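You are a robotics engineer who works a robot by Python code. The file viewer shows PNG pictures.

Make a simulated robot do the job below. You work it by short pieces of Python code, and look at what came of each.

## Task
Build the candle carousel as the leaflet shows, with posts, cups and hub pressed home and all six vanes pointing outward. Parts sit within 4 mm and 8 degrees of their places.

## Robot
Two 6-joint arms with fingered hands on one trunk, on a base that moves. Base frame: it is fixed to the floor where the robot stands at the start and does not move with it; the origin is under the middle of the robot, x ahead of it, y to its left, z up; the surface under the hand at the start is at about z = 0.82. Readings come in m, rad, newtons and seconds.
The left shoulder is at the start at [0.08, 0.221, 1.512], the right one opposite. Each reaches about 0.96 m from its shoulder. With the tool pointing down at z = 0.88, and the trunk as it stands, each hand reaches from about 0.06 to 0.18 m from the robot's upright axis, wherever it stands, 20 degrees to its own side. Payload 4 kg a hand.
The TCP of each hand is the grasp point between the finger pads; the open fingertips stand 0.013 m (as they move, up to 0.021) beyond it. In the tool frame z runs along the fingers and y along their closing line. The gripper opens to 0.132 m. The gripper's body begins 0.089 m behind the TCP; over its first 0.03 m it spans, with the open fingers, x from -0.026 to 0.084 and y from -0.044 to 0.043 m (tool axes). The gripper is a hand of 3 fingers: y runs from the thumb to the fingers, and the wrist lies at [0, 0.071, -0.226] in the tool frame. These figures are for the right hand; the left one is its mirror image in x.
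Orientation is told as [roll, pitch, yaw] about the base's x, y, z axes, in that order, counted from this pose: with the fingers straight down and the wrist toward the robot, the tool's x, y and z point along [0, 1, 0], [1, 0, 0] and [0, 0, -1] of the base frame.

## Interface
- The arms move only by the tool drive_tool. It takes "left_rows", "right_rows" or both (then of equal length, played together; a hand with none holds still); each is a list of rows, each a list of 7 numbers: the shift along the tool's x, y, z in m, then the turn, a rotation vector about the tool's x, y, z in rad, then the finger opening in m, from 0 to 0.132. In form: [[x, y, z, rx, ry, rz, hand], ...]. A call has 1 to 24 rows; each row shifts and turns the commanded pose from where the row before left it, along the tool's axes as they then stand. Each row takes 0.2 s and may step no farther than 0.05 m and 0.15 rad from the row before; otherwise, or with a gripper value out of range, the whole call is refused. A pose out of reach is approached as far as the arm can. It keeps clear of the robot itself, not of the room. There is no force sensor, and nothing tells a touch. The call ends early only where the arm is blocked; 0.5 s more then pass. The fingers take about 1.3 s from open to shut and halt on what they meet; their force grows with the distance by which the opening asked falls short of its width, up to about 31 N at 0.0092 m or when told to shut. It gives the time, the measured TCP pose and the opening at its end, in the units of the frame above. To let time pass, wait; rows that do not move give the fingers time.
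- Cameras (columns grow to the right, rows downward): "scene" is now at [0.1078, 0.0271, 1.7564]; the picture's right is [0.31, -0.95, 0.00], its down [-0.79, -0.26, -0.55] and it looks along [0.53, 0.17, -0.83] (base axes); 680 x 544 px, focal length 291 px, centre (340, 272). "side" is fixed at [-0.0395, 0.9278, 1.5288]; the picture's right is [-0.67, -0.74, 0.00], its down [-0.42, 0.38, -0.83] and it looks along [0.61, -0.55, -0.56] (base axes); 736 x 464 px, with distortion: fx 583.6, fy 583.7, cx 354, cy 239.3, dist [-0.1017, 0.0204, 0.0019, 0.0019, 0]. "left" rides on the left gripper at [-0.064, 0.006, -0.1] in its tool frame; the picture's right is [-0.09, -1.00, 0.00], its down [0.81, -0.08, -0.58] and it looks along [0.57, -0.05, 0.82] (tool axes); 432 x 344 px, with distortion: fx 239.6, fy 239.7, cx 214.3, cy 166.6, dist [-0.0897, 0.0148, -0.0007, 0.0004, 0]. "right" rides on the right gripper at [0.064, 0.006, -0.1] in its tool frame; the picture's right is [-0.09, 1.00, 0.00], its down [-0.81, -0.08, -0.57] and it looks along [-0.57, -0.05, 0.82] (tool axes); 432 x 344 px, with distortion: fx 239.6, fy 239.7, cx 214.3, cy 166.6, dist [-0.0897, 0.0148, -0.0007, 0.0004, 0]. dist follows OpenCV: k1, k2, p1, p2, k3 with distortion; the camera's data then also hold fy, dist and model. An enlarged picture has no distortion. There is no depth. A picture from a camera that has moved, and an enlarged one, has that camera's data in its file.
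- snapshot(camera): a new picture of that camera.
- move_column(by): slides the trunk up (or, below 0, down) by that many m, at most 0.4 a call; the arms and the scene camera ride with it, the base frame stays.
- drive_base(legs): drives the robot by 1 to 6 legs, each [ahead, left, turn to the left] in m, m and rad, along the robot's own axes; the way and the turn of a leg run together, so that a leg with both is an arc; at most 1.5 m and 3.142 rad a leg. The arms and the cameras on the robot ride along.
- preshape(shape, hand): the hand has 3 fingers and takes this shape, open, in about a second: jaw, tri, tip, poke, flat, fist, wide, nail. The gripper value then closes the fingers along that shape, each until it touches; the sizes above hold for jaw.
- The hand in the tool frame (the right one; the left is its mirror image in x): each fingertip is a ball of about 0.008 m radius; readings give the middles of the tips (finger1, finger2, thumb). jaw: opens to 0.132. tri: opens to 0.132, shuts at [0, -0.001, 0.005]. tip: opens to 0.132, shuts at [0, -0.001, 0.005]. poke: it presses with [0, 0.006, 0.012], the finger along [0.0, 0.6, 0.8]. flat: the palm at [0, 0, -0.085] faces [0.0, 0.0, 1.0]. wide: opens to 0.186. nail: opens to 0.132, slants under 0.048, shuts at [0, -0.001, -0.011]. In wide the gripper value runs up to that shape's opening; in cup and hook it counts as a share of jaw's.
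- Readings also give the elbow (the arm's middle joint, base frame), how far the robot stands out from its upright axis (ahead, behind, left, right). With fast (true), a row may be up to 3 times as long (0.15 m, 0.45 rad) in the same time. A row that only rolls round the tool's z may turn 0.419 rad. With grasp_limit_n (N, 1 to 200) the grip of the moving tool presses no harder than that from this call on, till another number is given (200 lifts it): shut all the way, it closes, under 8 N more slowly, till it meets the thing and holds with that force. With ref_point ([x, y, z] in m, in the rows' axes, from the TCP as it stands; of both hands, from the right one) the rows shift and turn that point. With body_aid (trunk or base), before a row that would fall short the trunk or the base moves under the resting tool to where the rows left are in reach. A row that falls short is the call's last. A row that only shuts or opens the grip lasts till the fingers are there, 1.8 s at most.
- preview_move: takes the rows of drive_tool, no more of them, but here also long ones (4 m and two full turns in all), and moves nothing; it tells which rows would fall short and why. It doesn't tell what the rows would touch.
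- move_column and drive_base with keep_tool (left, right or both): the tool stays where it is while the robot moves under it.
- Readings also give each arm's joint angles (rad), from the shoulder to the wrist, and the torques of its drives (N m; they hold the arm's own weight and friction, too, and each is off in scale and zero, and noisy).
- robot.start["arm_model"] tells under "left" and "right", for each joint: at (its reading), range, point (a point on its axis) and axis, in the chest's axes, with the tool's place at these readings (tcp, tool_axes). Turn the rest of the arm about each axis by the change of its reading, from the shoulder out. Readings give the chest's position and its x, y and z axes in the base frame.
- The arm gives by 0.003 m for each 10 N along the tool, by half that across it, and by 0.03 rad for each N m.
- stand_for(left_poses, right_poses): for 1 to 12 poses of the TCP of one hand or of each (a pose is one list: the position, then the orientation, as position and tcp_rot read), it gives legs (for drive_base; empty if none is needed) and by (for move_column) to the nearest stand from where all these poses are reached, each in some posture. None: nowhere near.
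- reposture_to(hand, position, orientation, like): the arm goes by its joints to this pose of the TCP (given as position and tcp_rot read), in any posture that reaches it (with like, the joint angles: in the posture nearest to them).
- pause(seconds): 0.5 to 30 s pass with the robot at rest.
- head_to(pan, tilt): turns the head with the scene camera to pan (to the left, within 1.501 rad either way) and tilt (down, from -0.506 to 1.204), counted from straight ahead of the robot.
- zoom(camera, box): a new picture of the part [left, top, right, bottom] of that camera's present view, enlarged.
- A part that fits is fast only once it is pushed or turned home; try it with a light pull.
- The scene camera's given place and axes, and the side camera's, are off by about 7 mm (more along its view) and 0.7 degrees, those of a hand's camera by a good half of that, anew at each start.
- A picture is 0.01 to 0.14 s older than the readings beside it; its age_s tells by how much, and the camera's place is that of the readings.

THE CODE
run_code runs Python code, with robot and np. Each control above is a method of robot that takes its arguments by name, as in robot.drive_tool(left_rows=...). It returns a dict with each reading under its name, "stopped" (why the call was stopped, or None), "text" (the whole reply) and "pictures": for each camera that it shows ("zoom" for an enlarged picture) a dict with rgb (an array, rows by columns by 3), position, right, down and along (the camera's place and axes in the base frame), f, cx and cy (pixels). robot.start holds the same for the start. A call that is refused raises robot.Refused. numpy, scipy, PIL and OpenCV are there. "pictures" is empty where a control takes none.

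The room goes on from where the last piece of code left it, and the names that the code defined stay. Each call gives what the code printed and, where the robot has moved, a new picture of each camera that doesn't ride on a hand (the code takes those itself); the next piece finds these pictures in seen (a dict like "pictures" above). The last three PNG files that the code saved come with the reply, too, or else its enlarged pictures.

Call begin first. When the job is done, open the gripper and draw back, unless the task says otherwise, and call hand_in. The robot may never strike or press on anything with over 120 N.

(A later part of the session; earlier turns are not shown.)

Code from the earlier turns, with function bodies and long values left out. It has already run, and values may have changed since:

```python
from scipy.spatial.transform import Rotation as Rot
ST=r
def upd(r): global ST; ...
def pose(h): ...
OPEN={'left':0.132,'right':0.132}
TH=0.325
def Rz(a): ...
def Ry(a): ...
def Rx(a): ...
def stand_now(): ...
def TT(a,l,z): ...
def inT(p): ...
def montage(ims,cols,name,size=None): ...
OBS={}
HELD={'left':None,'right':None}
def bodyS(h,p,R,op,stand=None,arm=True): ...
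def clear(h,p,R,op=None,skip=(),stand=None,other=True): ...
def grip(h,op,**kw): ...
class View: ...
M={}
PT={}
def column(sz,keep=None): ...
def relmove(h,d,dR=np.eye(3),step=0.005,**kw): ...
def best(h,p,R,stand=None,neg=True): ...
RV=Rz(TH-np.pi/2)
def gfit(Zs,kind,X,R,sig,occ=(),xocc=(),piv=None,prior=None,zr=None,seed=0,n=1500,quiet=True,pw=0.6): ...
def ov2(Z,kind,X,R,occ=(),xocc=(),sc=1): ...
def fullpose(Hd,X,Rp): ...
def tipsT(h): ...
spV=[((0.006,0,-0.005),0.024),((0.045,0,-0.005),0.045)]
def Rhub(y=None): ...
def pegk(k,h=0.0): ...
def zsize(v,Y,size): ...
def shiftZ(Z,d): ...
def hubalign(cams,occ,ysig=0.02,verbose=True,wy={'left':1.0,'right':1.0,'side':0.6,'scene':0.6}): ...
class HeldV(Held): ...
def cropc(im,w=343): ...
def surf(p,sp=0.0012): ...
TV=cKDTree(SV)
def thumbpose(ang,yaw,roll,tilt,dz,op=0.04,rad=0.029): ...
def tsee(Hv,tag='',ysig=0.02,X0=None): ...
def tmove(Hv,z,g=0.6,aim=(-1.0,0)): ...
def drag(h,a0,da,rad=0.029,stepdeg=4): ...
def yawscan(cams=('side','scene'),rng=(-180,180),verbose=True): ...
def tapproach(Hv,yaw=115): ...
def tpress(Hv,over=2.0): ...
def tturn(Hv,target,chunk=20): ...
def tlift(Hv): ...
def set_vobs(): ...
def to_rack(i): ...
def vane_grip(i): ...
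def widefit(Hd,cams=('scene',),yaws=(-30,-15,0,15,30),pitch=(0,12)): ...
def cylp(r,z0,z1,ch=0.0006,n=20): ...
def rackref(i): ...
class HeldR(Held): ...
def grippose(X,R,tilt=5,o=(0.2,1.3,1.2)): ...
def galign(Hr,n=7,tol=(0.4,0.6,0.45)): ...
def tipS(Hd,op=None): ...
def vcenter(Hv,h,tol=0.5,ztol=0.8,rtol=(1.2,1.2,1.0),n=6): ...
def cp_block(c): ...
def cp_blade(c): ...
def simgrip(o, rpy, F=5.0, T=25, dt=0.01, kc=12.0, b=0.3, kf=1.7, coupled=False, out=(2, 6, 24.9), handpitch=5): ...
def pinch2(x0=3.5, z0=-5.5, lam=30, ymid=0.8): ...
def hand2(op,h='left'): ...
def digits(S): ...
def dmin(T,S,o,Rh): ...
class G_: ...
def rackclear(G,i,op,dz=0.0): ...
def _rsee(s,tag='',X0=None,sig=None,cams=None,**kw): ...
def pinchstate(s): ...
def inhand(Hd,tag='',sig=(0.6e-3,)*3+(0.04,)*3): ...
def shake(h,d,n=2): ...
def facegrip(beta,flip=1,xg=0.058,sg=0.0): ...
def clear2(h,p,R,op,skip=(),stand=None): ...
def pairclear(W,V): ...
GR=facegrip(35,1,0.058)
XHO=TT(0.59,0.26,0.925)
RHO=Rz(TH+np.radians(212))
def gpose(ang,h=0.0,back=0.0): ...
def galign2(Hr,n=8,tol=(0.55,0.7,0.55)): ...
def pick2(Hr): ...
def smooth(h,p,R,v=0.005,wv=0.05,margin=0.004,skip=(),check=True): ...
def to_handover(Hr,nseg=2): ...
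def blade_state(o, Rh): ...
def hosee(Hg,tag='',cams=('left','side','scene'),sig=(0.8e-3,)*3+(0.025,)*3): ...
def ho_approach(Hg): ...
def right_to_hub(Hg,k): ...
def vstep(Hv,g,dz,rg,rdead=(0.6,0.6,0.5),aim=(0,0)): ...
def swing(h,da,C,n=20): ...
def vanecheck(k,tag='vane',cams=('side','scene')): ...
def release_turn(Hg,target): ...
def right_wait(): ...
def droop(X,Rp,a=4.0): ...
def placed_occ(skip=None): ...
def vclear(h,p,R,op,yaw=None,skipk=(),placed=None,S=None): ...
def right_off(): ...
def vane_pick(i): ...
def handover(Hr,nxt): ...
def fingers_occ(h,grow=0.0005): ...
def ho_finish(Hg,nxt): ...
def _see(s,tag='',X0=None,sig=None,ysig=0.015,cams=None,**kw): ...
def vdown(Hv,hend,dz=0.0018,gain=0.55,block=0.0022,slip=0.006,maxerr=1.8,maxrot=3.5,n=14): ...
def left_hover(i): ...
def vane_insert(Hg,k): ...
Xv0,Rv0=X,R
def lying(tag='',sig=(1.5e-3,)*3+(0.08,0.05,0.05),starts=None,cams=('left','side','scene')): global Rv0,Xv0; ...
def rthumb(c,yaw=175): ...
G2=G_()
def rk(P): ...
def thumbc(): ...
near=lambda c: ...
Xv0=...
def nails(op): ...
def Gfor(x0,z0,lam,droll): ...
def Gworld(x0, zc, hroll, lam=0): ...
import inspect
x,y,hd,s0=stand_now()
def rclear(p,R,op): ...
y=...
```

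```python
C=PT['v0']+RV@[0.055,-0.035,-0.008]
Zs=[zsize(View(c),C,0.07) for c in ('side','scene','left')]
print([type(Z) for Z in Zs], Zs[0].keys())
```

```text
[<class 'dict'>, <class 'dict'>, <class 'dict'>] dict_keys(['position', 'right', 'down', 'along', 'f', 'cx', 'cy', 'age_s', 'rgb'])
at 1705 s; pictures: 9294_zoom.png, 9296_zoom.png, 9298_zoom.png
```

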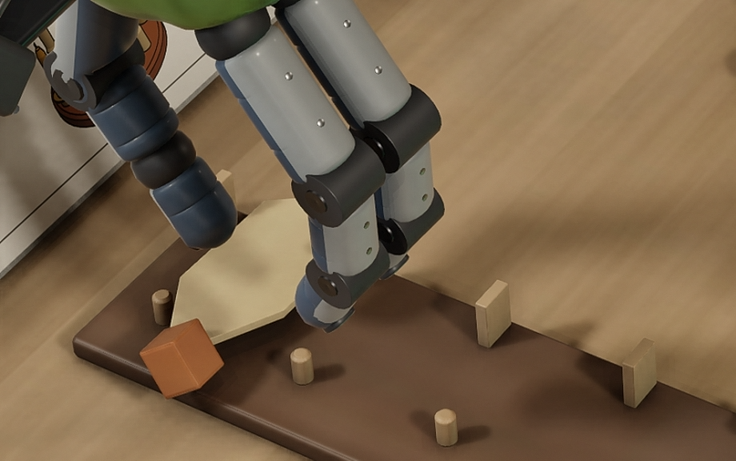

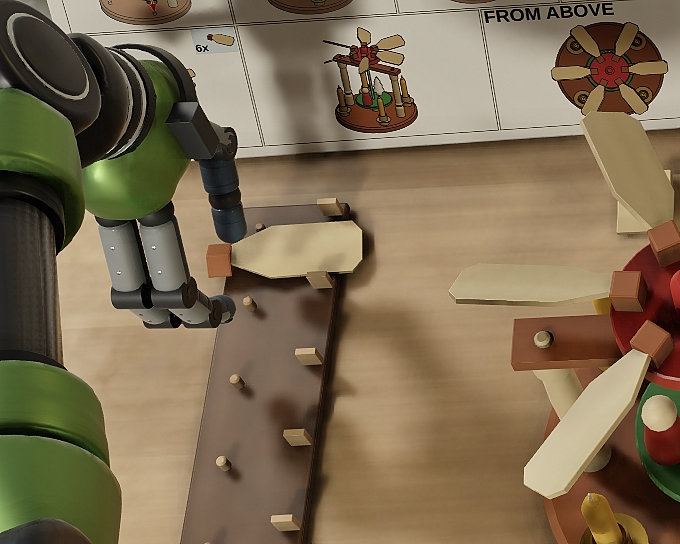

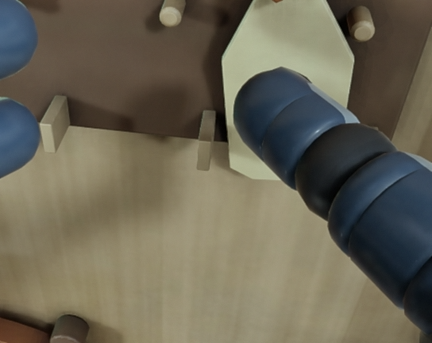

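```python
Z=Zs[0]
def bp(Z,u,v,z):
    d=Z['along']+Z['right']*(u-Z['cx'])/Z['f']+Z['down']*(v-Z['cy'])/Z['f']; o=np.array(Z['position']); zz=PT['v0'][2]+z/1000; return rk(o+d*(zz-o[2])/d[2])
Z={k:(np.array(v) if k in('position','right','down','along') else v) for k,v in Z.items()}
print('peg bases',bp(Z,302,378,-15.2).round(1),bp(Z,446,440,-15.2).round(1))
for z in (-3,-4,-5): print('peg tops',z,bp(Z,301,354,z).round(1),bp(Z,446,414,z).round(1))
print('tab base',[bp(Z,*p,-15.2).round(1) for p in [(476,343),(487,349),(510,325)]])
for z in (0,2,4): print('tab top',z,[bp(Z,*p,z).round(1) for p in [(475,305),(487,311),(509,286),(497,280)]])
print('tab0 top',[bp(Z,*p,1.5).round(1) for p in [(224,169),(233,174)]])
```

```text
peg bases [ -0.7 -50.  -15.2] [  -0.9 -100.2  -15.2]
peg tops -3 [ -2.7 -52.4  -3. ] [  -2.2 -102.    -3. ]
peg tops -4 [ -1.9 -51.7  -4. ] [  -1.4 -101.4   -4. ]
peg tops -5 [ -1.1 -51.   -5. ] [  -0.6 -100.8   -5. ]
tab base [array([ 35.7, -85.7, -15.2]), array([ 35.2, -89.9, -15.2]), array([ 46.8, -90.2, -15.2])]
tab top 0 [array([ 35.8, -86.3,   0. ]), array([ 35.4, -90.7,   0. ]), array([ 47.2, -90.5,   0. ]), array([ 47.6, -86. ,   0. ])]
tab top 2 [array([ 34. , -87.6,   2. ]), array([ 33.6, -92. ,   2. ]), array([ 45.5, -91.8,   2. ]), array([ 45.9, -87.3,   2. ])]
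tab top 4 [array([ 32.3, -88.9,   4. ]), array([ 31.9, -93.3,   4. ]), array([ 43.7, -93. ,   4. ]), array([ 44.1, -88.6,   4. ])]
tab0 top [array([46.9, 12.3,  1.5]), array([46.4,  8.6,  1.5])]
at 1705 s; pictures: none, as the robot has not moved
```

```python
def pinch3(x0,lam,droll,g=17.3,ymid=0.8):
    T=np.array([0,-g+ymid,4.0]); F=np.array([12,g+ymid,5.0]); ey=(T-F)/np.linalg.norm(T-F); ez=np.array([0,0,-1.0]); ez=ez-ey*(ez@ey); ez/=np.linalg.norm(ez); ex=np.cross(ey,ez)
    G=G_(); G.Rh=np.c_[ex,ey,ez]@Ry(np.radians(-lam))@Rx(np.radians(droll)); G.o=((T+F)/2-G.Rh@[x0,0,-7.6])/1000; return G
x,y,hd,s0=stand_now()
def hotest(G,X,R,ds,opl=0.018):
    st=(x,y,hd,s0+ds); pl,Rl=fullpose(G,X,R); pr,Rr_=fullpose(GR,X,R); ml=best('left',pl,Rl,st)[0]
    if ml<0.1: return None
    mr=min(best('right',pr,Rr_,st)[0],best('right',pr-Rr_[:,2]*0.035,Rr_,st)[0])
    if mr<0.1: return None
    cl=clear('left',pl,Rl,opl,stand=st,other=False)[0]; cr=clear('right',pr,Rr_,0.03,stand=st,other=False)[0]
    W=bodyS('left',pl,Rl,0.04,st); V=bodyS('right',pr,Rr_,0.03,st); d=(np.linalg.norm(W[:,None,:3]-V[None,:,:3],axis=2)-W[:,None,3]-V[None,:,3]).min()
    return round(float(ml),2),round(float(mr),2),cl,cr,round(float(d),3)
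print('std',hotest(G2,XHO,RHO,0),hotest(G2,XHO,RHO,-0.05))
import itertools
for dr in (-33,-42):
    G=pinch3(0.5,0,dr); res=[]
    for ds,a,l,z,yw,ro in itertools.product((-0.05,-0.1),(0.59,0.63),(0.26,0.29),(0.925,0.95),(212,227,242),(-33,-22,-11,0)):
        R=Rz(TH+np.radians(yw))@Rx(np.radians(ro)); o=hotest(G,TT(a,l,z),R,ds)
        if o and min(o[2][0],o[3][0],o[4])>0.008: res.append((min(o[:2]),ds,a,l,z,yw,ro,o))
    res.sort(key=lambda r:-r[0]); print(dr,len(res))
    for r in res[:8]: print(r)
    for ro in (-33,-22,-11,0): print(' best',ro,[r for r in res if r[6]==ro][:1])
```

```text
std (0.34, 0.22, (0.0444, 'vp'), (0.034, 'vp'), 0.038) (0.22, 0.32, (0.0444, 'vp'), (0.034, 'vp'), 0.038)
-33 15
(0.23, -0.05, 0.59, 0.26, 0.925, 212, -33, (0.23, 0.37, (0.052, 'vp'), (0.0213, 'vp'), 0.034))
(0.21, -0.05, 0.59, 0.26, 0.925, 212, -22, (0.21, 0.38, (0.0702, 'vp'), (0.0177, 'vp'), 0.034))
(0.19, -0.05, 0.59, 0.29, 0.925, 212, -33, (0.19, 0.26, (0.0799, 'vrack'), (0.0189, 'vp'), 0.034))
(0.18, -0.05, 0.59, 0.26, 0.925, 212, -11, (0.18, 0.37, (0.0729, 'vrack'), (0.0262, 'c2#0'), 0.034))
(0.18, -0.05, 0.59, 0.26, 0.95, 212, -33, (0.18, 0.42, (0.052, 'vp'), (0.0115, 'vp'), 0.034))
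(0.17, -0.05, 0.59, 0.26, 0.95, 212, -22, (0.17, 0.43, (0.0601, 'vp'), (0.0167, 'vp'), 0.034))
(0.16, -0.05, 0.59, 0.29, 0.925, 212, -22, (0.16, 0.25, (0.0761, 'vrack'), (0.0171, 'vp'), 0.034))
(0.14, -0.05, 0.59, 0.26, 0.95, 212, -11, (0.14, 0.41, (0.0655, 'vp'), (0.022, 'vp'), 0.034))
 best -33 [(0.23, -0.05, 0.59, 0.26, 0.925, 212, -33, (0.23, 0.37, (0.052, 'vp'), (0.0213, 'vp'), 0.034))]
 best -22 [(0.21, -0.05, 0.59, 0.26, 0.925, 212, -22, (0.21, 0.38, (0.0702, 'vp'), (0.0177, 'vp'), 0.034))]
 best -11 [(0.18, -0.05, 0.59, 0.26, 0.925, 212, -11, (0.18, 0.37, (0.0729, 'vrack'), (0.0262, 'c2#0'), 0.034))]
 best 0 [(0.12, -0.05, 0.59, 0.26, 0.925, 212, 0, (0.12, 0.32, (0.0701, 'vrack'), (0.034, 'vp'), 0.034))]
-42 11
(0.22, -0.05, 0.59, 0.26, 0.925, 212, -33, (0.22, 0.37, (0.0689, 'vp'), (0.0213, 'vp'), 0.031))
(0.18, -0.05, 0.59, 0.26, 0.925, 212, -22, (0.18, 0.38, (0.0737, 'vrack'), (0.0177, 'vp'), 0.031))
(0.17, -0.05, 0.59, 0.26, 0.95, 212, -33, (0.17, 0.42, (0.0597, 'vp'), (0.0115, 'vp'), 0.031))
(0.16, -0.05, 0.59, 0.29, 0.925, 212, -33, (0.16, 0.26, (0.0773, 'vrack'), (0.0189, 'vp'), 0.031))
(0.14, -0.05, 0.59, 0.26, 0.95, 212, -22, (0.14, 0.43, (0.0652, 'vp'), (0.0167, 'vp'), 0.031))
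(0.13, -0.05, 0.59, 0.26, 0.925, 212, -11, (0.13, 0.37, (0.0706, 'vrack'), (0.0262, 'c2#0'), 0.031))
(0.13, -0.05, 0.59, 0.29, 0.925, 212, -22, (0.13, 0.25, (0.0734, 'vrack'), (0.0171, 'vp'), 0.031))
(0.12, -0.05, 0.59, 0.29, 0.95, 212, -33, (0.12, 0.3, (0.0872, 'vp'), (0.0087, 'vp'), 0.031))
 best -33 [(0.22, -0.05, 0.59, 0.26, 0.925, 212, -33, (0.22, 0.37, (0.0689, 'vp'), (0.0213, 'vp'), 0.031))]
 best -22 [(0.18, -0.05, 0.59, 0.26, 0.925, 212, -22, (0.18, 0.38, (0.0737, 'vrack'), (0.0177, 'vp'), 0.031))]
 best -11 [(0.13, -0.05, 0.59, 0.26, 0.925, 212, -11, (0.13, 0.37, (0.0706, 'vrack'), (0.0262, 'c2#0'), 0.031))]
 best 0 []
at 1705 s; pictures: none, as the robot has not moved
```

```python
column(1.523,keep='both'); print(stand_now())
def Gw3(X,R,x0,zc,hroll,lam):
    yaw=Rot.from_matrix(RV.T@R).as_euler('xyz')[2]; Rn=RV@Rz(yaw)@Rx(np.radians(hroll)); G=pinch3(0,lam,0); return fullpose(G,X+R@[x0/1000,0,-0.0076]+[0,0,zc/1000]+Rn@[0,0,0.0076],Rn)
p,R=Gw3(Xv0,Rv0,0,0,3,5); print([rclear(p,R,op) for op in (0.028,0.024)], best('left',p,R)[0])
smooth('left',p+[0,0,0.03],R,skip=('vrack',)); grip('left',0.028,grasp_limit_n=200)
Hr=HeldR('left','vane',G2.o,G2.Rh,spV); Hr.i=0; Hr.cams=('side','scene'); Hr.see('over',X0=(Xv0,Rv0),sig=(0.8e-3,)*3+(0.03,)*3); HELD['left']=None
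def edgestate(s):
    # block centre relative to the pinch middle, in the pinch's axes (x along blade, y closing, z up), and attitude
    G=pinch3(0,0,0); m=np.array([6,0.8,4.5])/1000; c=s.o+s.Rh@[0,0,-0.0076]; return (G.Rh.T@(c-m)*1000).round(1),Rot.from_matrix(G.Rh.T@s.Rh).as_euler('xyz',degrees=True).round(1)
print(edgestate(Hr), rk(Hr.X))
montage(Hr.pics(),2,'m.png',(600,480))
```

```text
(0.1676, 0.0271, 0.333, 1.5225)
[(np.float64(1.9), np.float64(7.8), np.float64(4.6), np.float64(11.6)), (np.float64(1.8), np.float64(7.8), np.float64(2.7), np.float64(11.5))] 0.6616357419075074
    left:[ 0.1 -0.3  0.1]/0.57/[13] side:[-0.  -0.2  0. ]/0.70/[89] scene:[0.8 0.5 0.2]/0.58/[41]
over    t=1710.0 mouth [-20.4 -27.5   5. ] rot [-34.3   8.    9.5] | pinch [ -3.  -16.3  16.3] [-36.4   9.5  -2.7] op 0.029 sc 0.65
(array([  0.3,  -1. , -29.1]), array([-36.2,   5.2,  -0.5])) [-19.1197 -18.916    2.2487]
at 1710 s; pictures: scene, side, m.png
```

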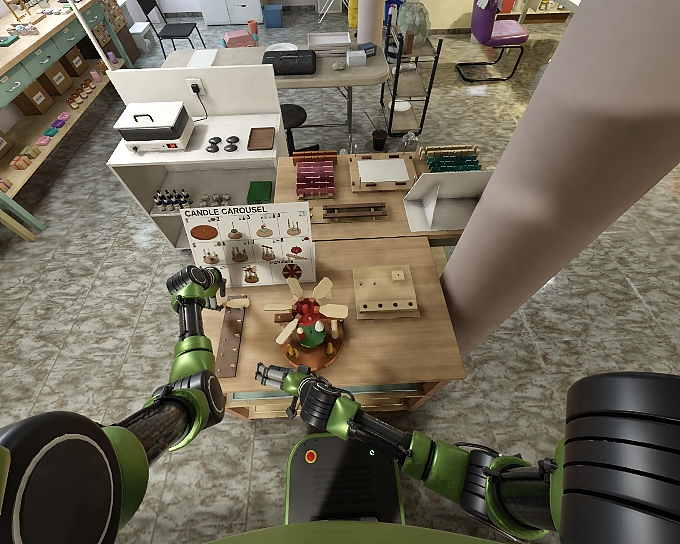

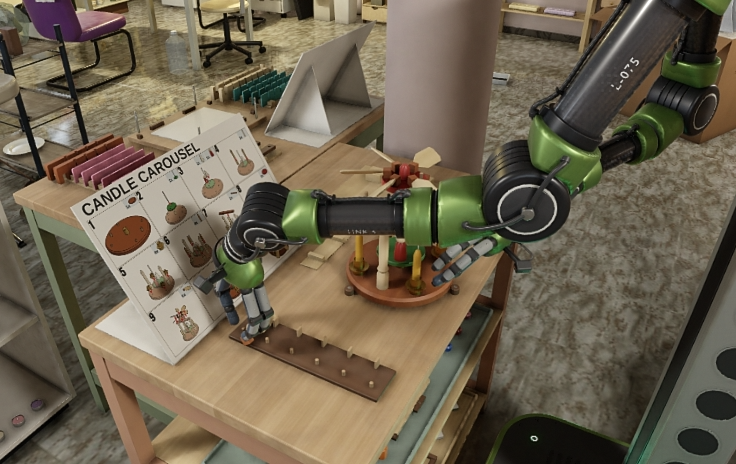

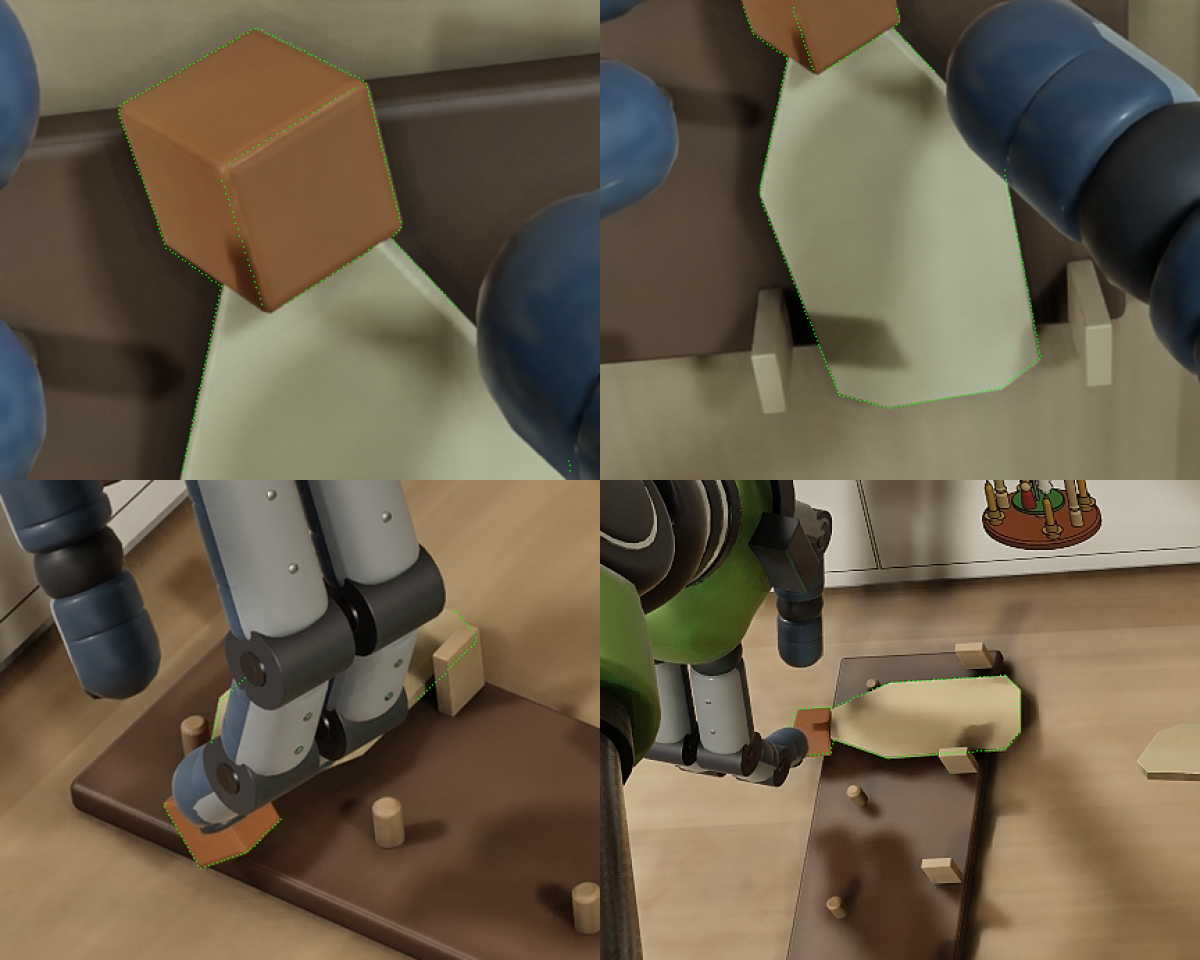

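```python
Xv0,Rv0=Hr.X.copy(),Hr.R.copy()
def ealign(Hr,x0,zc,hroll,lam,above=0,n=5,tol=(0.6,0.7,0.4)):
    for k in range(n+1):
        p,R=Gw3(Hr.X,Hr.R,x0,zc,hroll,lam); d=p+[0,0,above]-Hr.t; e=RV.T@d*1000; wv=Rot.from_matrix(R@Hr.Rm.T).as_rotvec(); print('   to go',e.round(1),np.degrees(RV.T@wv).round(1),'state',*edgestate(Hr))
        if (np.abs(e)<np.array(tol)).all() and np.abs(np.degrees(wv)).max()<1.2: return True
        if k==n: return False
        g=0.8 if np.linalg.norm(e)>2.5 else 0.6
        relmove('left',d*g,Rot.from_rotvec(wv*0.8*(np.abs(np.degrees(wv)).max()>0.8)).as_matrix(),step=0.004); Hr.see('align',X0=(Hr.X,Hr.R),sig=(0.4e-3,)*3+(0.008,)*3); HELD['left']=None
        if gfit.score<0.5: return False
p,R=Gw3(Xv0,Rv0,-0.5,0,7,5); print([rclear(p,R,op) for op in (0.028,0.024)], best('left',p,R)[0])
print(ealign(Hr,-0.5,0,7,5,above=0.008,n=2,tol=(1,1,3)))
grip('left',0.024,grasp_limit_n=200); Hr.see('align',X0=(Hr.X,Hr.R),sig=(0.4e-3,)*3+(0.008,)*3); HELD['left']=None
print(ealign(Hr,-0.5,0,7,5))
montage(Hr.pics(),2,'m.png',(600,480))
```

```text
[(np.float64(0.7), np.float64(8.4), np.float64(4.4), np.float64(10.4)), (np.float64(0.8), np.float64(8.2), np.float64(2.5), np.float64(10.5))] 0.7204297403771807
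   to go [ -2.7  -0.5 -20.8] [ 4.6  0.5 -0. ] state [  0.3  -1.  -29.1] [-36.2   5.2  -0.5]
    left:[ 0.4 -1.   0.2]/0.68/[4, 15] side:[-0.1 -0.2 -0. ]/0.70/[78] scene:[0.9 0.5 0.3]/0.59/[41]
align   t=1711.4 mouth [-20.5 -27.4   5.1] rot [-34.1   8.    9.7] | pinch [-3.1 -7.7  3.9] [-40.    9.9  -2.8] op 0.0287 sc 0.66
   to go [ 0.  -0.1 -6. ] [0.8 0.2 0.3] state [  1.7  -1.5 -14. ] [-39.8   5.4  -0.9]
    left:[-0.2 -0.7  0.2]/0.66/[5, 19] side:[ 0.1 -0.3  0.2]/0.69/[77] scene:[0.8 0.6 0.3]/0.62/[41]
align   t=1712.2 mouth [-20.5 -27.3   5.1] rot [-33.9   8.1   9.6] | pinch [-1.2 -3.1 -0.1] [-39.8   9.9  -2.8] op 0.0287 sc 0.66
   to go [-0.6 -1.7  0.1] [0.9 0.2 0.3] state [ 0.4 -2.4 -7.8] [-39.6   5.4  -0.8]
False
    left:[-0.3 -0.7  0.2]/0.67/[4, 16] side:[ 0.1 -0.2  0.3]/0.69/[79] scene:[0.9 0.5 0.3]/0.62/[41]
align   t=1713.0 mouth [-20.6 -27.4   5.3] rot [-34.    8.1   9.6] | pinch [-1.  -3.2 -0.4] [-39.9  10.   -2.8] op 0.0229 sc 0.66
   to go [-0.7 -1.5 -7.7] [0.9 0.2 0.2] state [ 0.3 -2.1 -7.7] [-39.7   5.5  -0.9]
    left:[ 1.1 -0.1 -0.1]/0.67/[8, 32] side:[0.  0.  0.1]/0.70/[68] scene:[0.8 0.5 0.2]/0.62/[41]
align   t=1713.9 mouth [-20.4 -27.3   5. ] rot [-34.1   8.1   9.6] | pinch [-0.8 -0.5 -6.6] [-39.9   9.9  -2.8] op 0.0231 sc 0.67
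   to go [ 0.1 -0.2 -1.1] [0.9 0.1 0.2] state [ 0.7 -0.3 -1.2] [-39.7   5.4  -0.9]
    left:[ 1.1 -0.  -0.1]/0.67/[8, 30] side:[0.  0.  0.1]/0.70/[68] scene:[0.7 0.5 0.3]/0.62/[41]
align   t=1714.1 mouth [-20.4 -27.3   5. ] rot [-34.1   8.1   9.7] | pinch [-0.6 -0.7 -6.6] [-39.9   9.9  -2.8] op 0.0231 sc 0.67
   to go [-0.1 -0.1 -1.1] [0.9 0.1 0.3] state [ 0.5 -0.1 -1.2] [-39.7   5.4  -0.8]
    left:[ 1.1 -0.3 -0.1]/0.67/[8, 32] side:[0.  0.  0.1]/0.70/[68] scene:[0.8 0.5 0.2]/0.61/[41]
align   t=1714.5 mouth [-20.3 -27.3   5.1] rot [-34.1   8.1   9.6] | pinch [-1.  -0.6 -6.9] [-39.9   9.9  -2.8] op 0.0231 sc 0.67
   to go [ 0.3  0.1 -1. ] [0.9 0.1 0.2] state [ 0.9 -0.  -1.1] [-39.7   5.4  -0.9]
    left:[-0.3 -1.2  0.4]/0.66/[10, 40] side:[0.  0.  0.1]/0.70/[68] scene:[0.9 0.4 0.2]/0.60/[41]
align   t=1715.0 mouth [-20.4 -27.4   5.1] rot [-34.    8.1   9.6] | pinch [-0.6 -0.1 -8.3] [-39.8  10.   -2.8] op 0.0231 sc 0.66
   to go [0.1 0.4 0.5] [0.9 0.2 0.3] state [0.6 0.5 0.4] [-39.7   5.4  -0.9]
    left:[-0.4 -1.3  0.3]/0.66/[10, 40] side:[0.  0.  0.1]/0.70/[69] scene:[0.9 0.5 0.3]/0.61/[41]
align   t=1715.2 mouth [-20.4 -27.3   5.2] rot [-33.9   8.2   9.6] | pinch [-0.4  0.  -8.3] [-39.7  10.1  -2.8] op 0.0231 sc 0.66
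   to go [-0.1  0.3  0.7] [0.9 0.2 0.2] state [0.4 0.4 0.6] [-39.6   5.5  -0.9]
False
at 1715 s; pictures: scene, side, m.png
```

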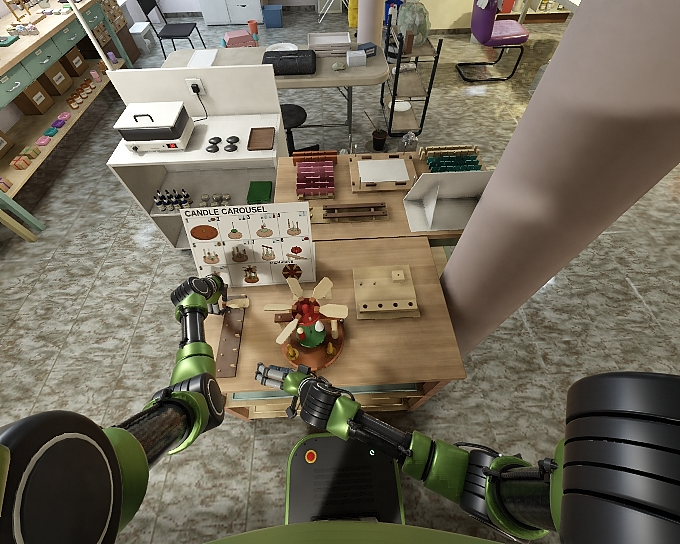

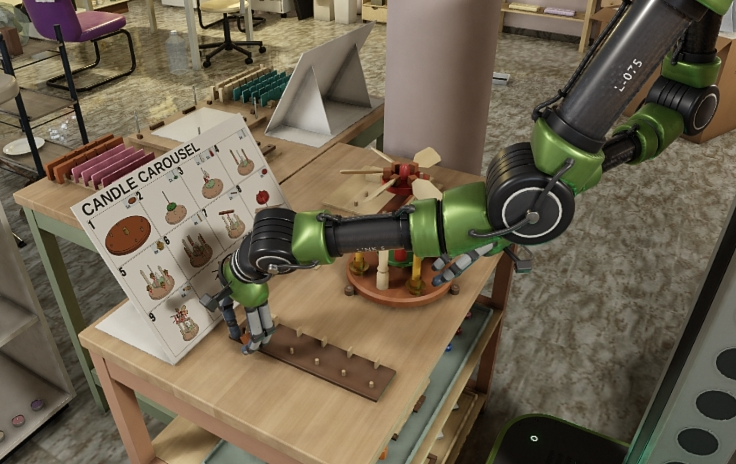

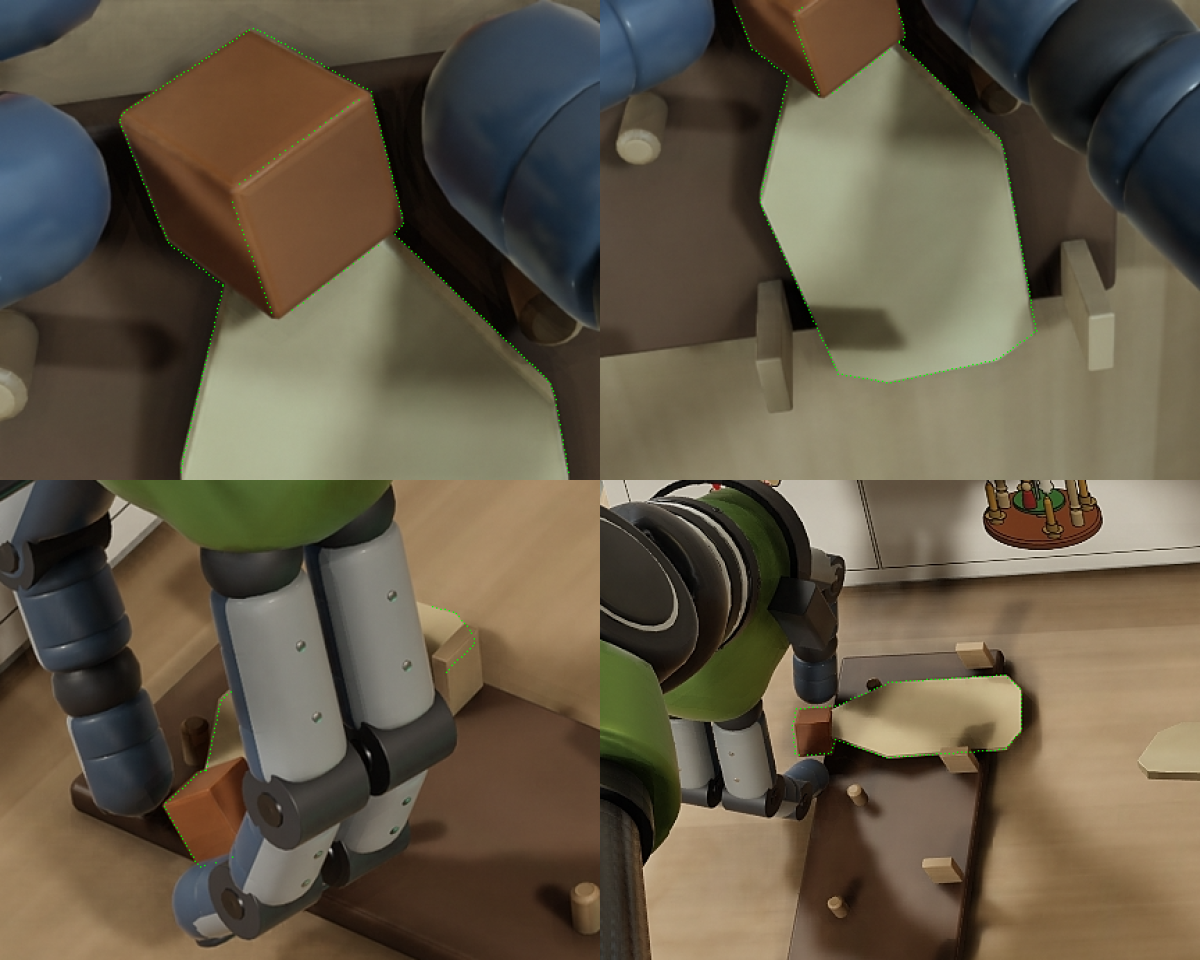

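```python
def esee(tag,sig=(0.8e-3,)*3+(0.06,)*3):
    import io,contextlib
    with contextlib.redirect_stdout(io.StringIO()): inhand(Hr,tag,sig=sig)
    F=np.array(ST['left_fingertips'])*1000; s,w=edgestate(Hr); print(f'{tag:7s} t={ST["time_s"]} state',s,w,'sc %.2f'%gfit.score,'centre',rk(Hr.X+Hr.R@[0,0,-0.0076]).round(1),'tips',F.round(1).tolist()); return s,w
grip('left',0.005,grasp_limit_n=6); esee('closing'); upd(robot.pause(seconds=1.5)); esee('closed')
montage([ov2(Z,'vane',Hr.X,Hr.R,fingers_occ('left')) for Z in Hr.Zs],2,'m.png',(600,480))
```

```text
closing t=1716.4 state [ 0.5 -0.7 -1. ] [-30.7   4.1   5.1] sc 0.43 centre [-21.1 -23.9  -5.8] tips [[-12.2, 9.8, 3.4], [12.5, 12.3, 5.9], [-0.2, -13.5, 3.4]]
closed  t=1717.9 state [ 1.2 -1.9 -0.6] [-24.4   3.    9. ] sc 0.44 centre [-20.2 -24.9  -5.4] tips [[-11.9, 7.1, 3.2], [12.5, 12.3, 5.9], [0.0, -12.3, 3.5]]
at 1718 s; pictures: scene, side, m.png
```

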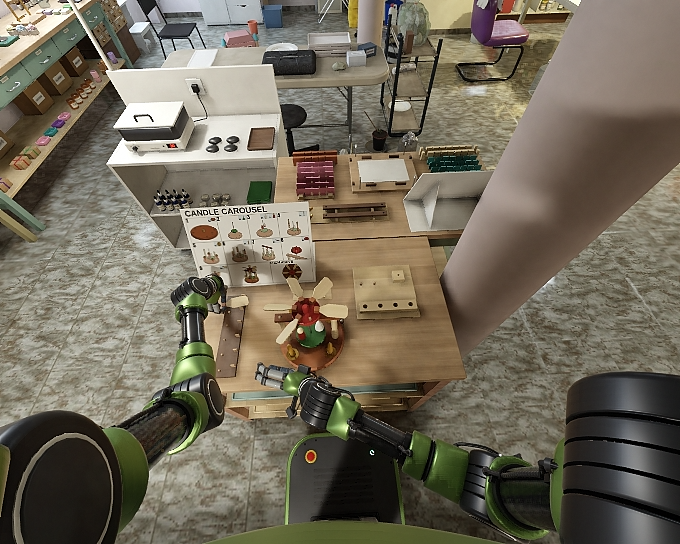

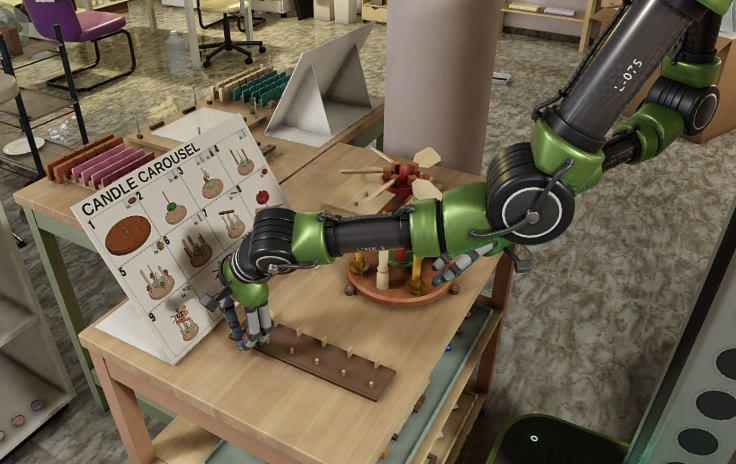

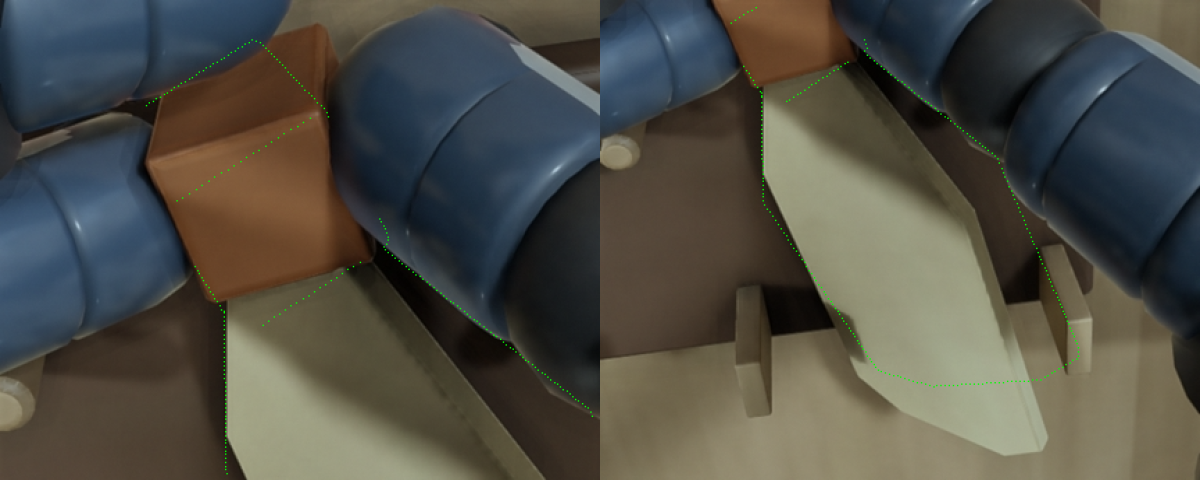

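```python
Hr.o,Hr.Rh=pinch2(0,-7.6,0); widefit(Hr,cams=('scene','side'),yaws=(-10,0,10),pitch=(-5,5)); w=inhand(Hr,'closed'); print(ST['left_fingertips'])
montage([ov2(Z,'vane',Hr.X,Hr.R,fingers_occ('left')) for Z in Hr.Zs],2,'m.png',(600,480))
```

```text
[np.float64(0.65), np.float64(0.65), np.float64(0.65), np.float64(0.64), np.float64(0.64), np.float64(0.63)] 0.65 part [0.7677 0.3571 0.8448] rot vs rack [ 4.4  0.5 11.3] in hand [ 6.5  1.  -0.1]
closed  t=1717.9 pinch [-0.5  0.3 -5. ] roll/pitch/yaw [-2.2 -1.3 -0.3] op 0.0106 sc 0.66
[[-0.0119, 0.0071, 0.0032], [0.0125, 0.0123, 0.0059], [0.0, -0.0123, 0.0035]]
at 1718 s; pictures: m.png
```

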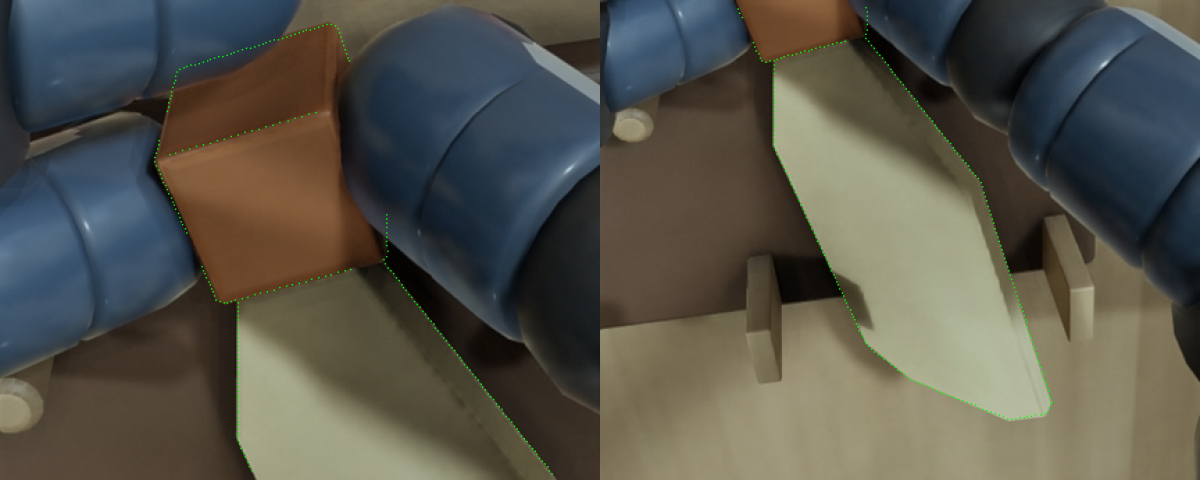

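```python
def contacts(Hr):
    F=np.array(ST['left_fingertips']); return [(Hr.Rh.T@(f-Hr.o)*1000).round(1).tolist() for f in F]
print(contacts(Hr)); z0=Hr.X[2]
for dz in (0.004,0.005):
    relmove('left',[0,0,dz],step=0.001); w1=inhand(Hr,'lift',sig=(0.8e-3,)*3+(0.06,)*3); print('      risen %.1f'%((Hr.X[2]-z0)*1000),contacts(Hr))
upd(robot.pause(seconds=4)); w1=inhand(Hr,'wait',sig=(0.8e-3,)*3+(0.06,)*3); print(contacts(Hr))
montage([ov2(Z,'vane',Hr.X,Hr.R,fingers_occ('left')) for Z in Hr.Zs],2,'m.png',(600,480))
```

```text
[[-19.3, 1.7, -2.3], [0.7, -12.9, -6.6], [-0.6, 14.7, -3.9]]
lift    t=1719.0 pinch [-0.3  0.2 -5.3] roll/pitch/yaw [-2.2  0.7 -0.1] op 0.0106 sc 0.65
      risen 5.2 [[-19.2, 1.7, -3.2], [0.9, -12.9, -6.8], [-0.5, 14.6, -4.2]]
lift    t=1720.3 pinch [-0.3  0.3 -5.2] roll/pitch/yaw [-2.   0.7 -0.1] op 0.0106 sc 0.66
      risen 9.9 [[-19.2, 1.8, -3.1], [0.9, -12.9, -6.7], [-0.5, 14.7, -4.2]]
wait    t=1724.3 pinch [-0.4 -0.3 -4.8] roll/pitch/yaw [-3.5  0.9  0.3] op 0.0081 sc 0.67
[[-19.5, 1.2, -3.3], [0.6, -12.8, -5.7], [0.3, 14.6, -4.1]]
at 1724 s; pictures: scene, side, m.png
```

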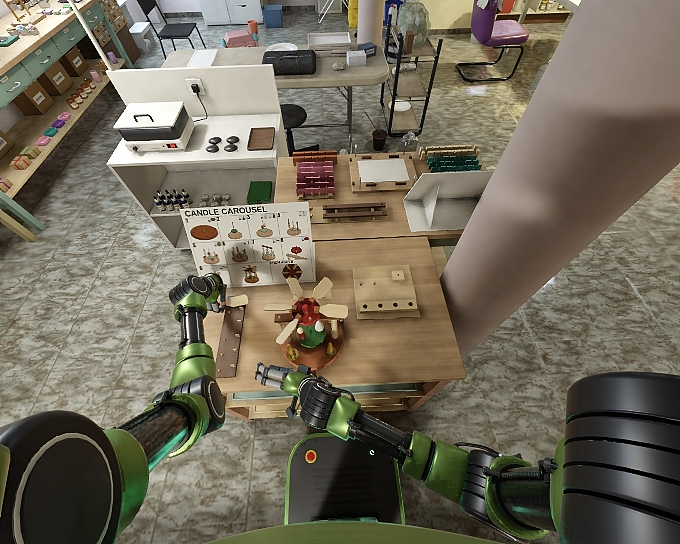

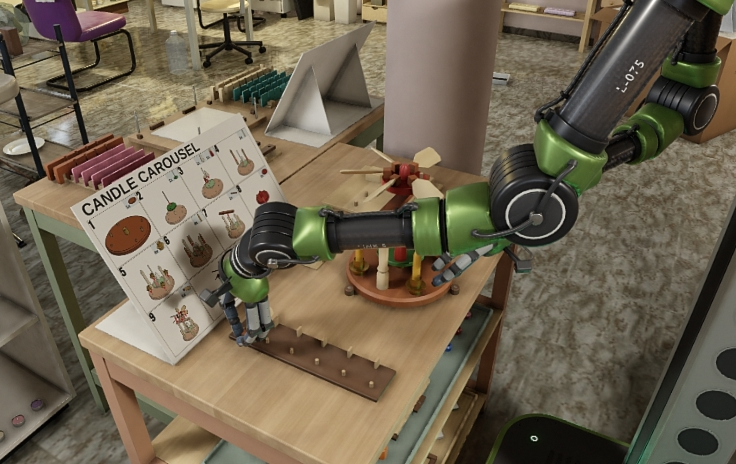

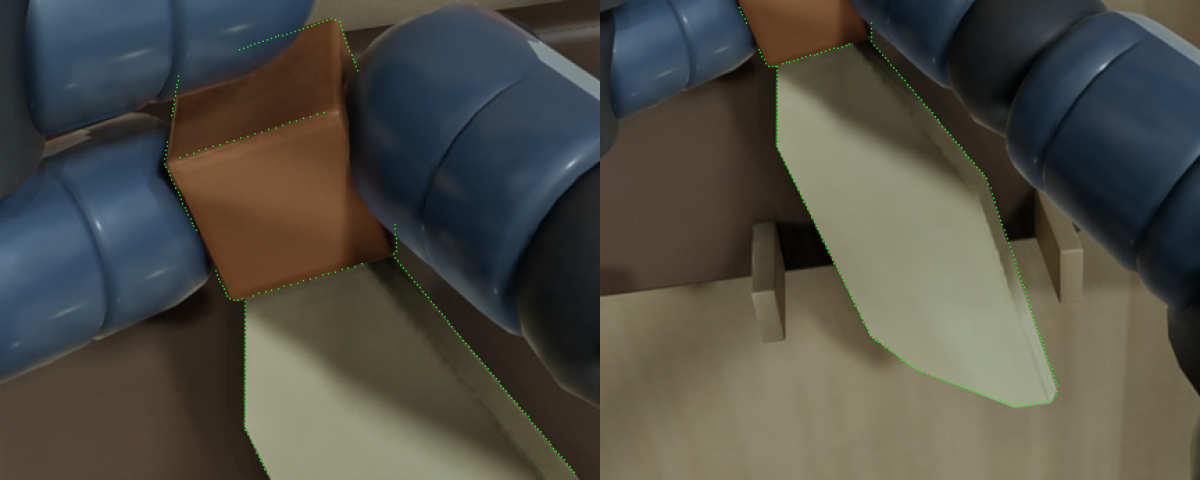

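```python
for i in range(3):
    upd(robot.pause(seconds=2)); w1=inhand(Hr,'wait',sig=(0.5e-3,)*3+(0.03,)*3); print('     ',contacts(Hr),(Hr.o*1000).round(2),ST['left_fingertips'])
    if pinchstate(Hr)[0][2]>-4.0: break
```

```text
wait    t=1726.3 pinch [-0.5 -0.3 -4.7] roll/pitch/yaw [-3.5  0.9  0.3] op 0.0081 sc 0.67
      [[-19.6, 1.3, -3.1], [0.5, -12.8, -5.6], [0.2, 14.7, -4.0]] [ 6.15  0.31 -0.18] [[-0.0121, 0.0072, 0.0037], [0.0121, 0.0118, 0.005], [0.0005, -0.0131, 0.0042]]
wait    t=1728.3 pinch [-0.5 -0.3 -4.6] roll/pitch/yaw [-3.4  0.8  0.3] op 0.0081 sc 0.67
      [[-19.6, 1.3, -3.0], [0.5, -12.8, -5.5], [0.2, 14.7, -3.9]] [ 6.18  0.31 -0.12] [[-0.0121, 0.0072, 0.0037], [0.0121, 0.0118, 0.005], [0.0005, -0.0131, 0.0042]]
wait    t=1730.3 pinch [-0.6 -0.3 -4.6] roll/pitch/yaw [-3.5  0.8  0.3] op 0.0081 sc 0.67
      [[-19.6, 1.3, -3.0], [0.5, -12.8, -5.5], [0.2, 14.6, -3.9]] [ 6.18  0.28 -0.11] [[-0.0121, 0.0072, 0.0037], [0.0121, 0.0118, 0.005], [0.0005, -0.0131, 0.0042]]
at 1730 s; pictures: scene, side, 9450_zoom.png, 9453_zoom.png, 9454_zoom.png
```

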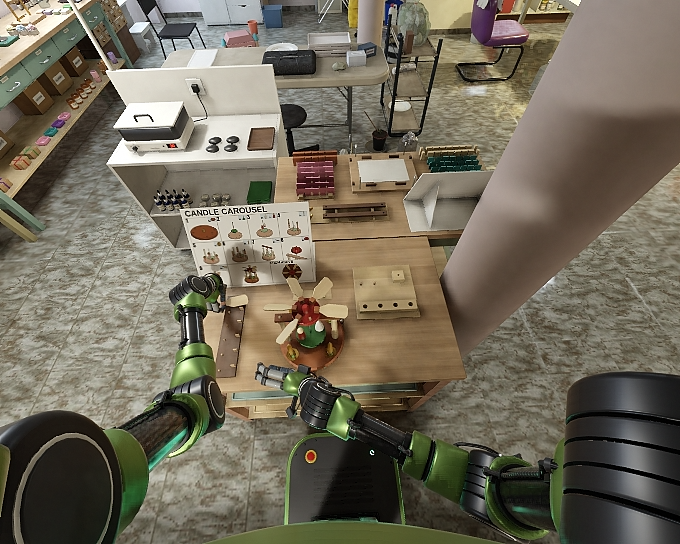

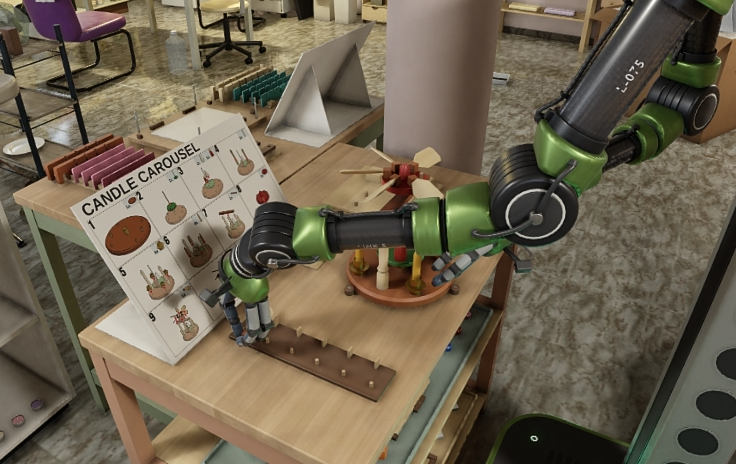

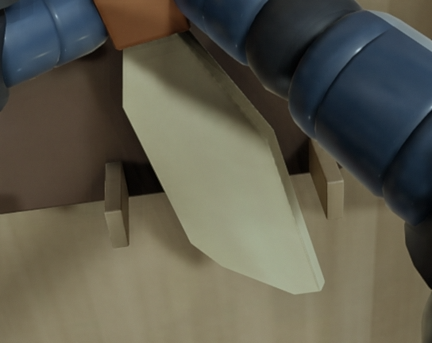

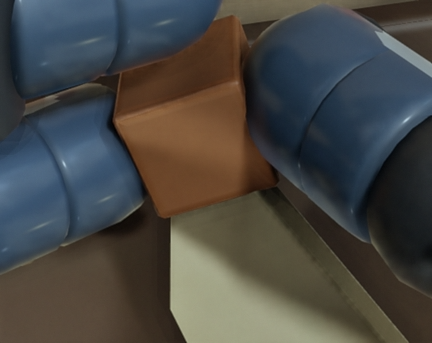

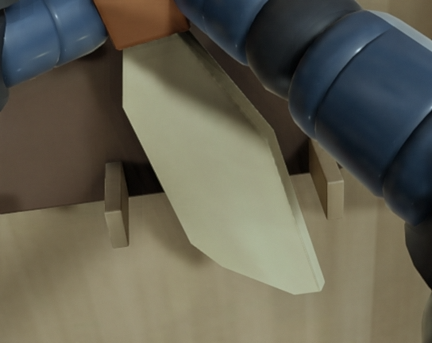

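```python
Xt=PT['v0']+RV@[-0.014,-0.023,0.004]; Rt=RV@Rz(np.radians(10))
smooth('left',*fullpose(Hr,Xt,Rt),v=0.002,wv=0.02,skip=('vrack',))
def rs(tag):
    import io,contextlib
    with contextlib.redirect_stdout(io.StringIO()): Hr.see(tag,sig=(0.6e-3,)*3+(0.03,)*3)
    print(f'{tag:6s} t={ST["time_s"]} top',rk(Hr.X).round(1),'rpy',Rot.from_matrix(RV.T@Hr.R).as_euler('xyz',degrees=True).round(1),'pinch',*pinchstate(Hr),'tcp z %.1f'%rk(pose('left')[0])[2],'sc %.2f'%gfit.score)
rs('above')
for i in range(4):
    relmove('left',[0,0,-0.0015],step=0.001); rs('down')
    if pinchstate(Hr)[0][2]<-6 or np.abs(pinchstate(Hr)[1]).max()>8 or gfit.score<0.5: break
montage(Hr.pics(),2,'m.png',(600,480))
```

```text
above  t=1732.0 top [-14.8 -23.4   5.3] rpy [1.3 1.  9.9] pinch [ 0.5 -0.7 -6.2] [-2.6  1.6  0.3] tcp z 4.3 sc 0.64
down   t=1732.9 top [-15.3 -23.    2.7] rpy [0.5 0.5 9.7] pinch [-0.1 -0.4 -5.3] [-3.3  1.1  0.2] tcp z 1.8 sc 0.66
down   t=1733.7 top [-14.7 -22.5   1.2] rpy [0.6 0.4 9.8] pinch [-0.3 -0.4 -5. ] [-3.2  1.   0.2] tcp z 0.6 sc 0.66
down   t=1734.5 top [-15.2 -21.2  -1.7] rpy [ 0.7 -0.8  9.6] pinch [-0.8 -0.2 -4.1] [-3.2 -0.2  0.1] tcp z -1.4 sc 0.64
down   t=1735.1 top [-14.7 -21.7  -1.2] rpy [ 0.3 -0.6  9.9] pinch [-0.5 -0.3 -4.9] [-3.6 -0.   0.3] tcp z -1.0 sc 0.65
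at 1735 s; pictures: scene, side, m.png
```

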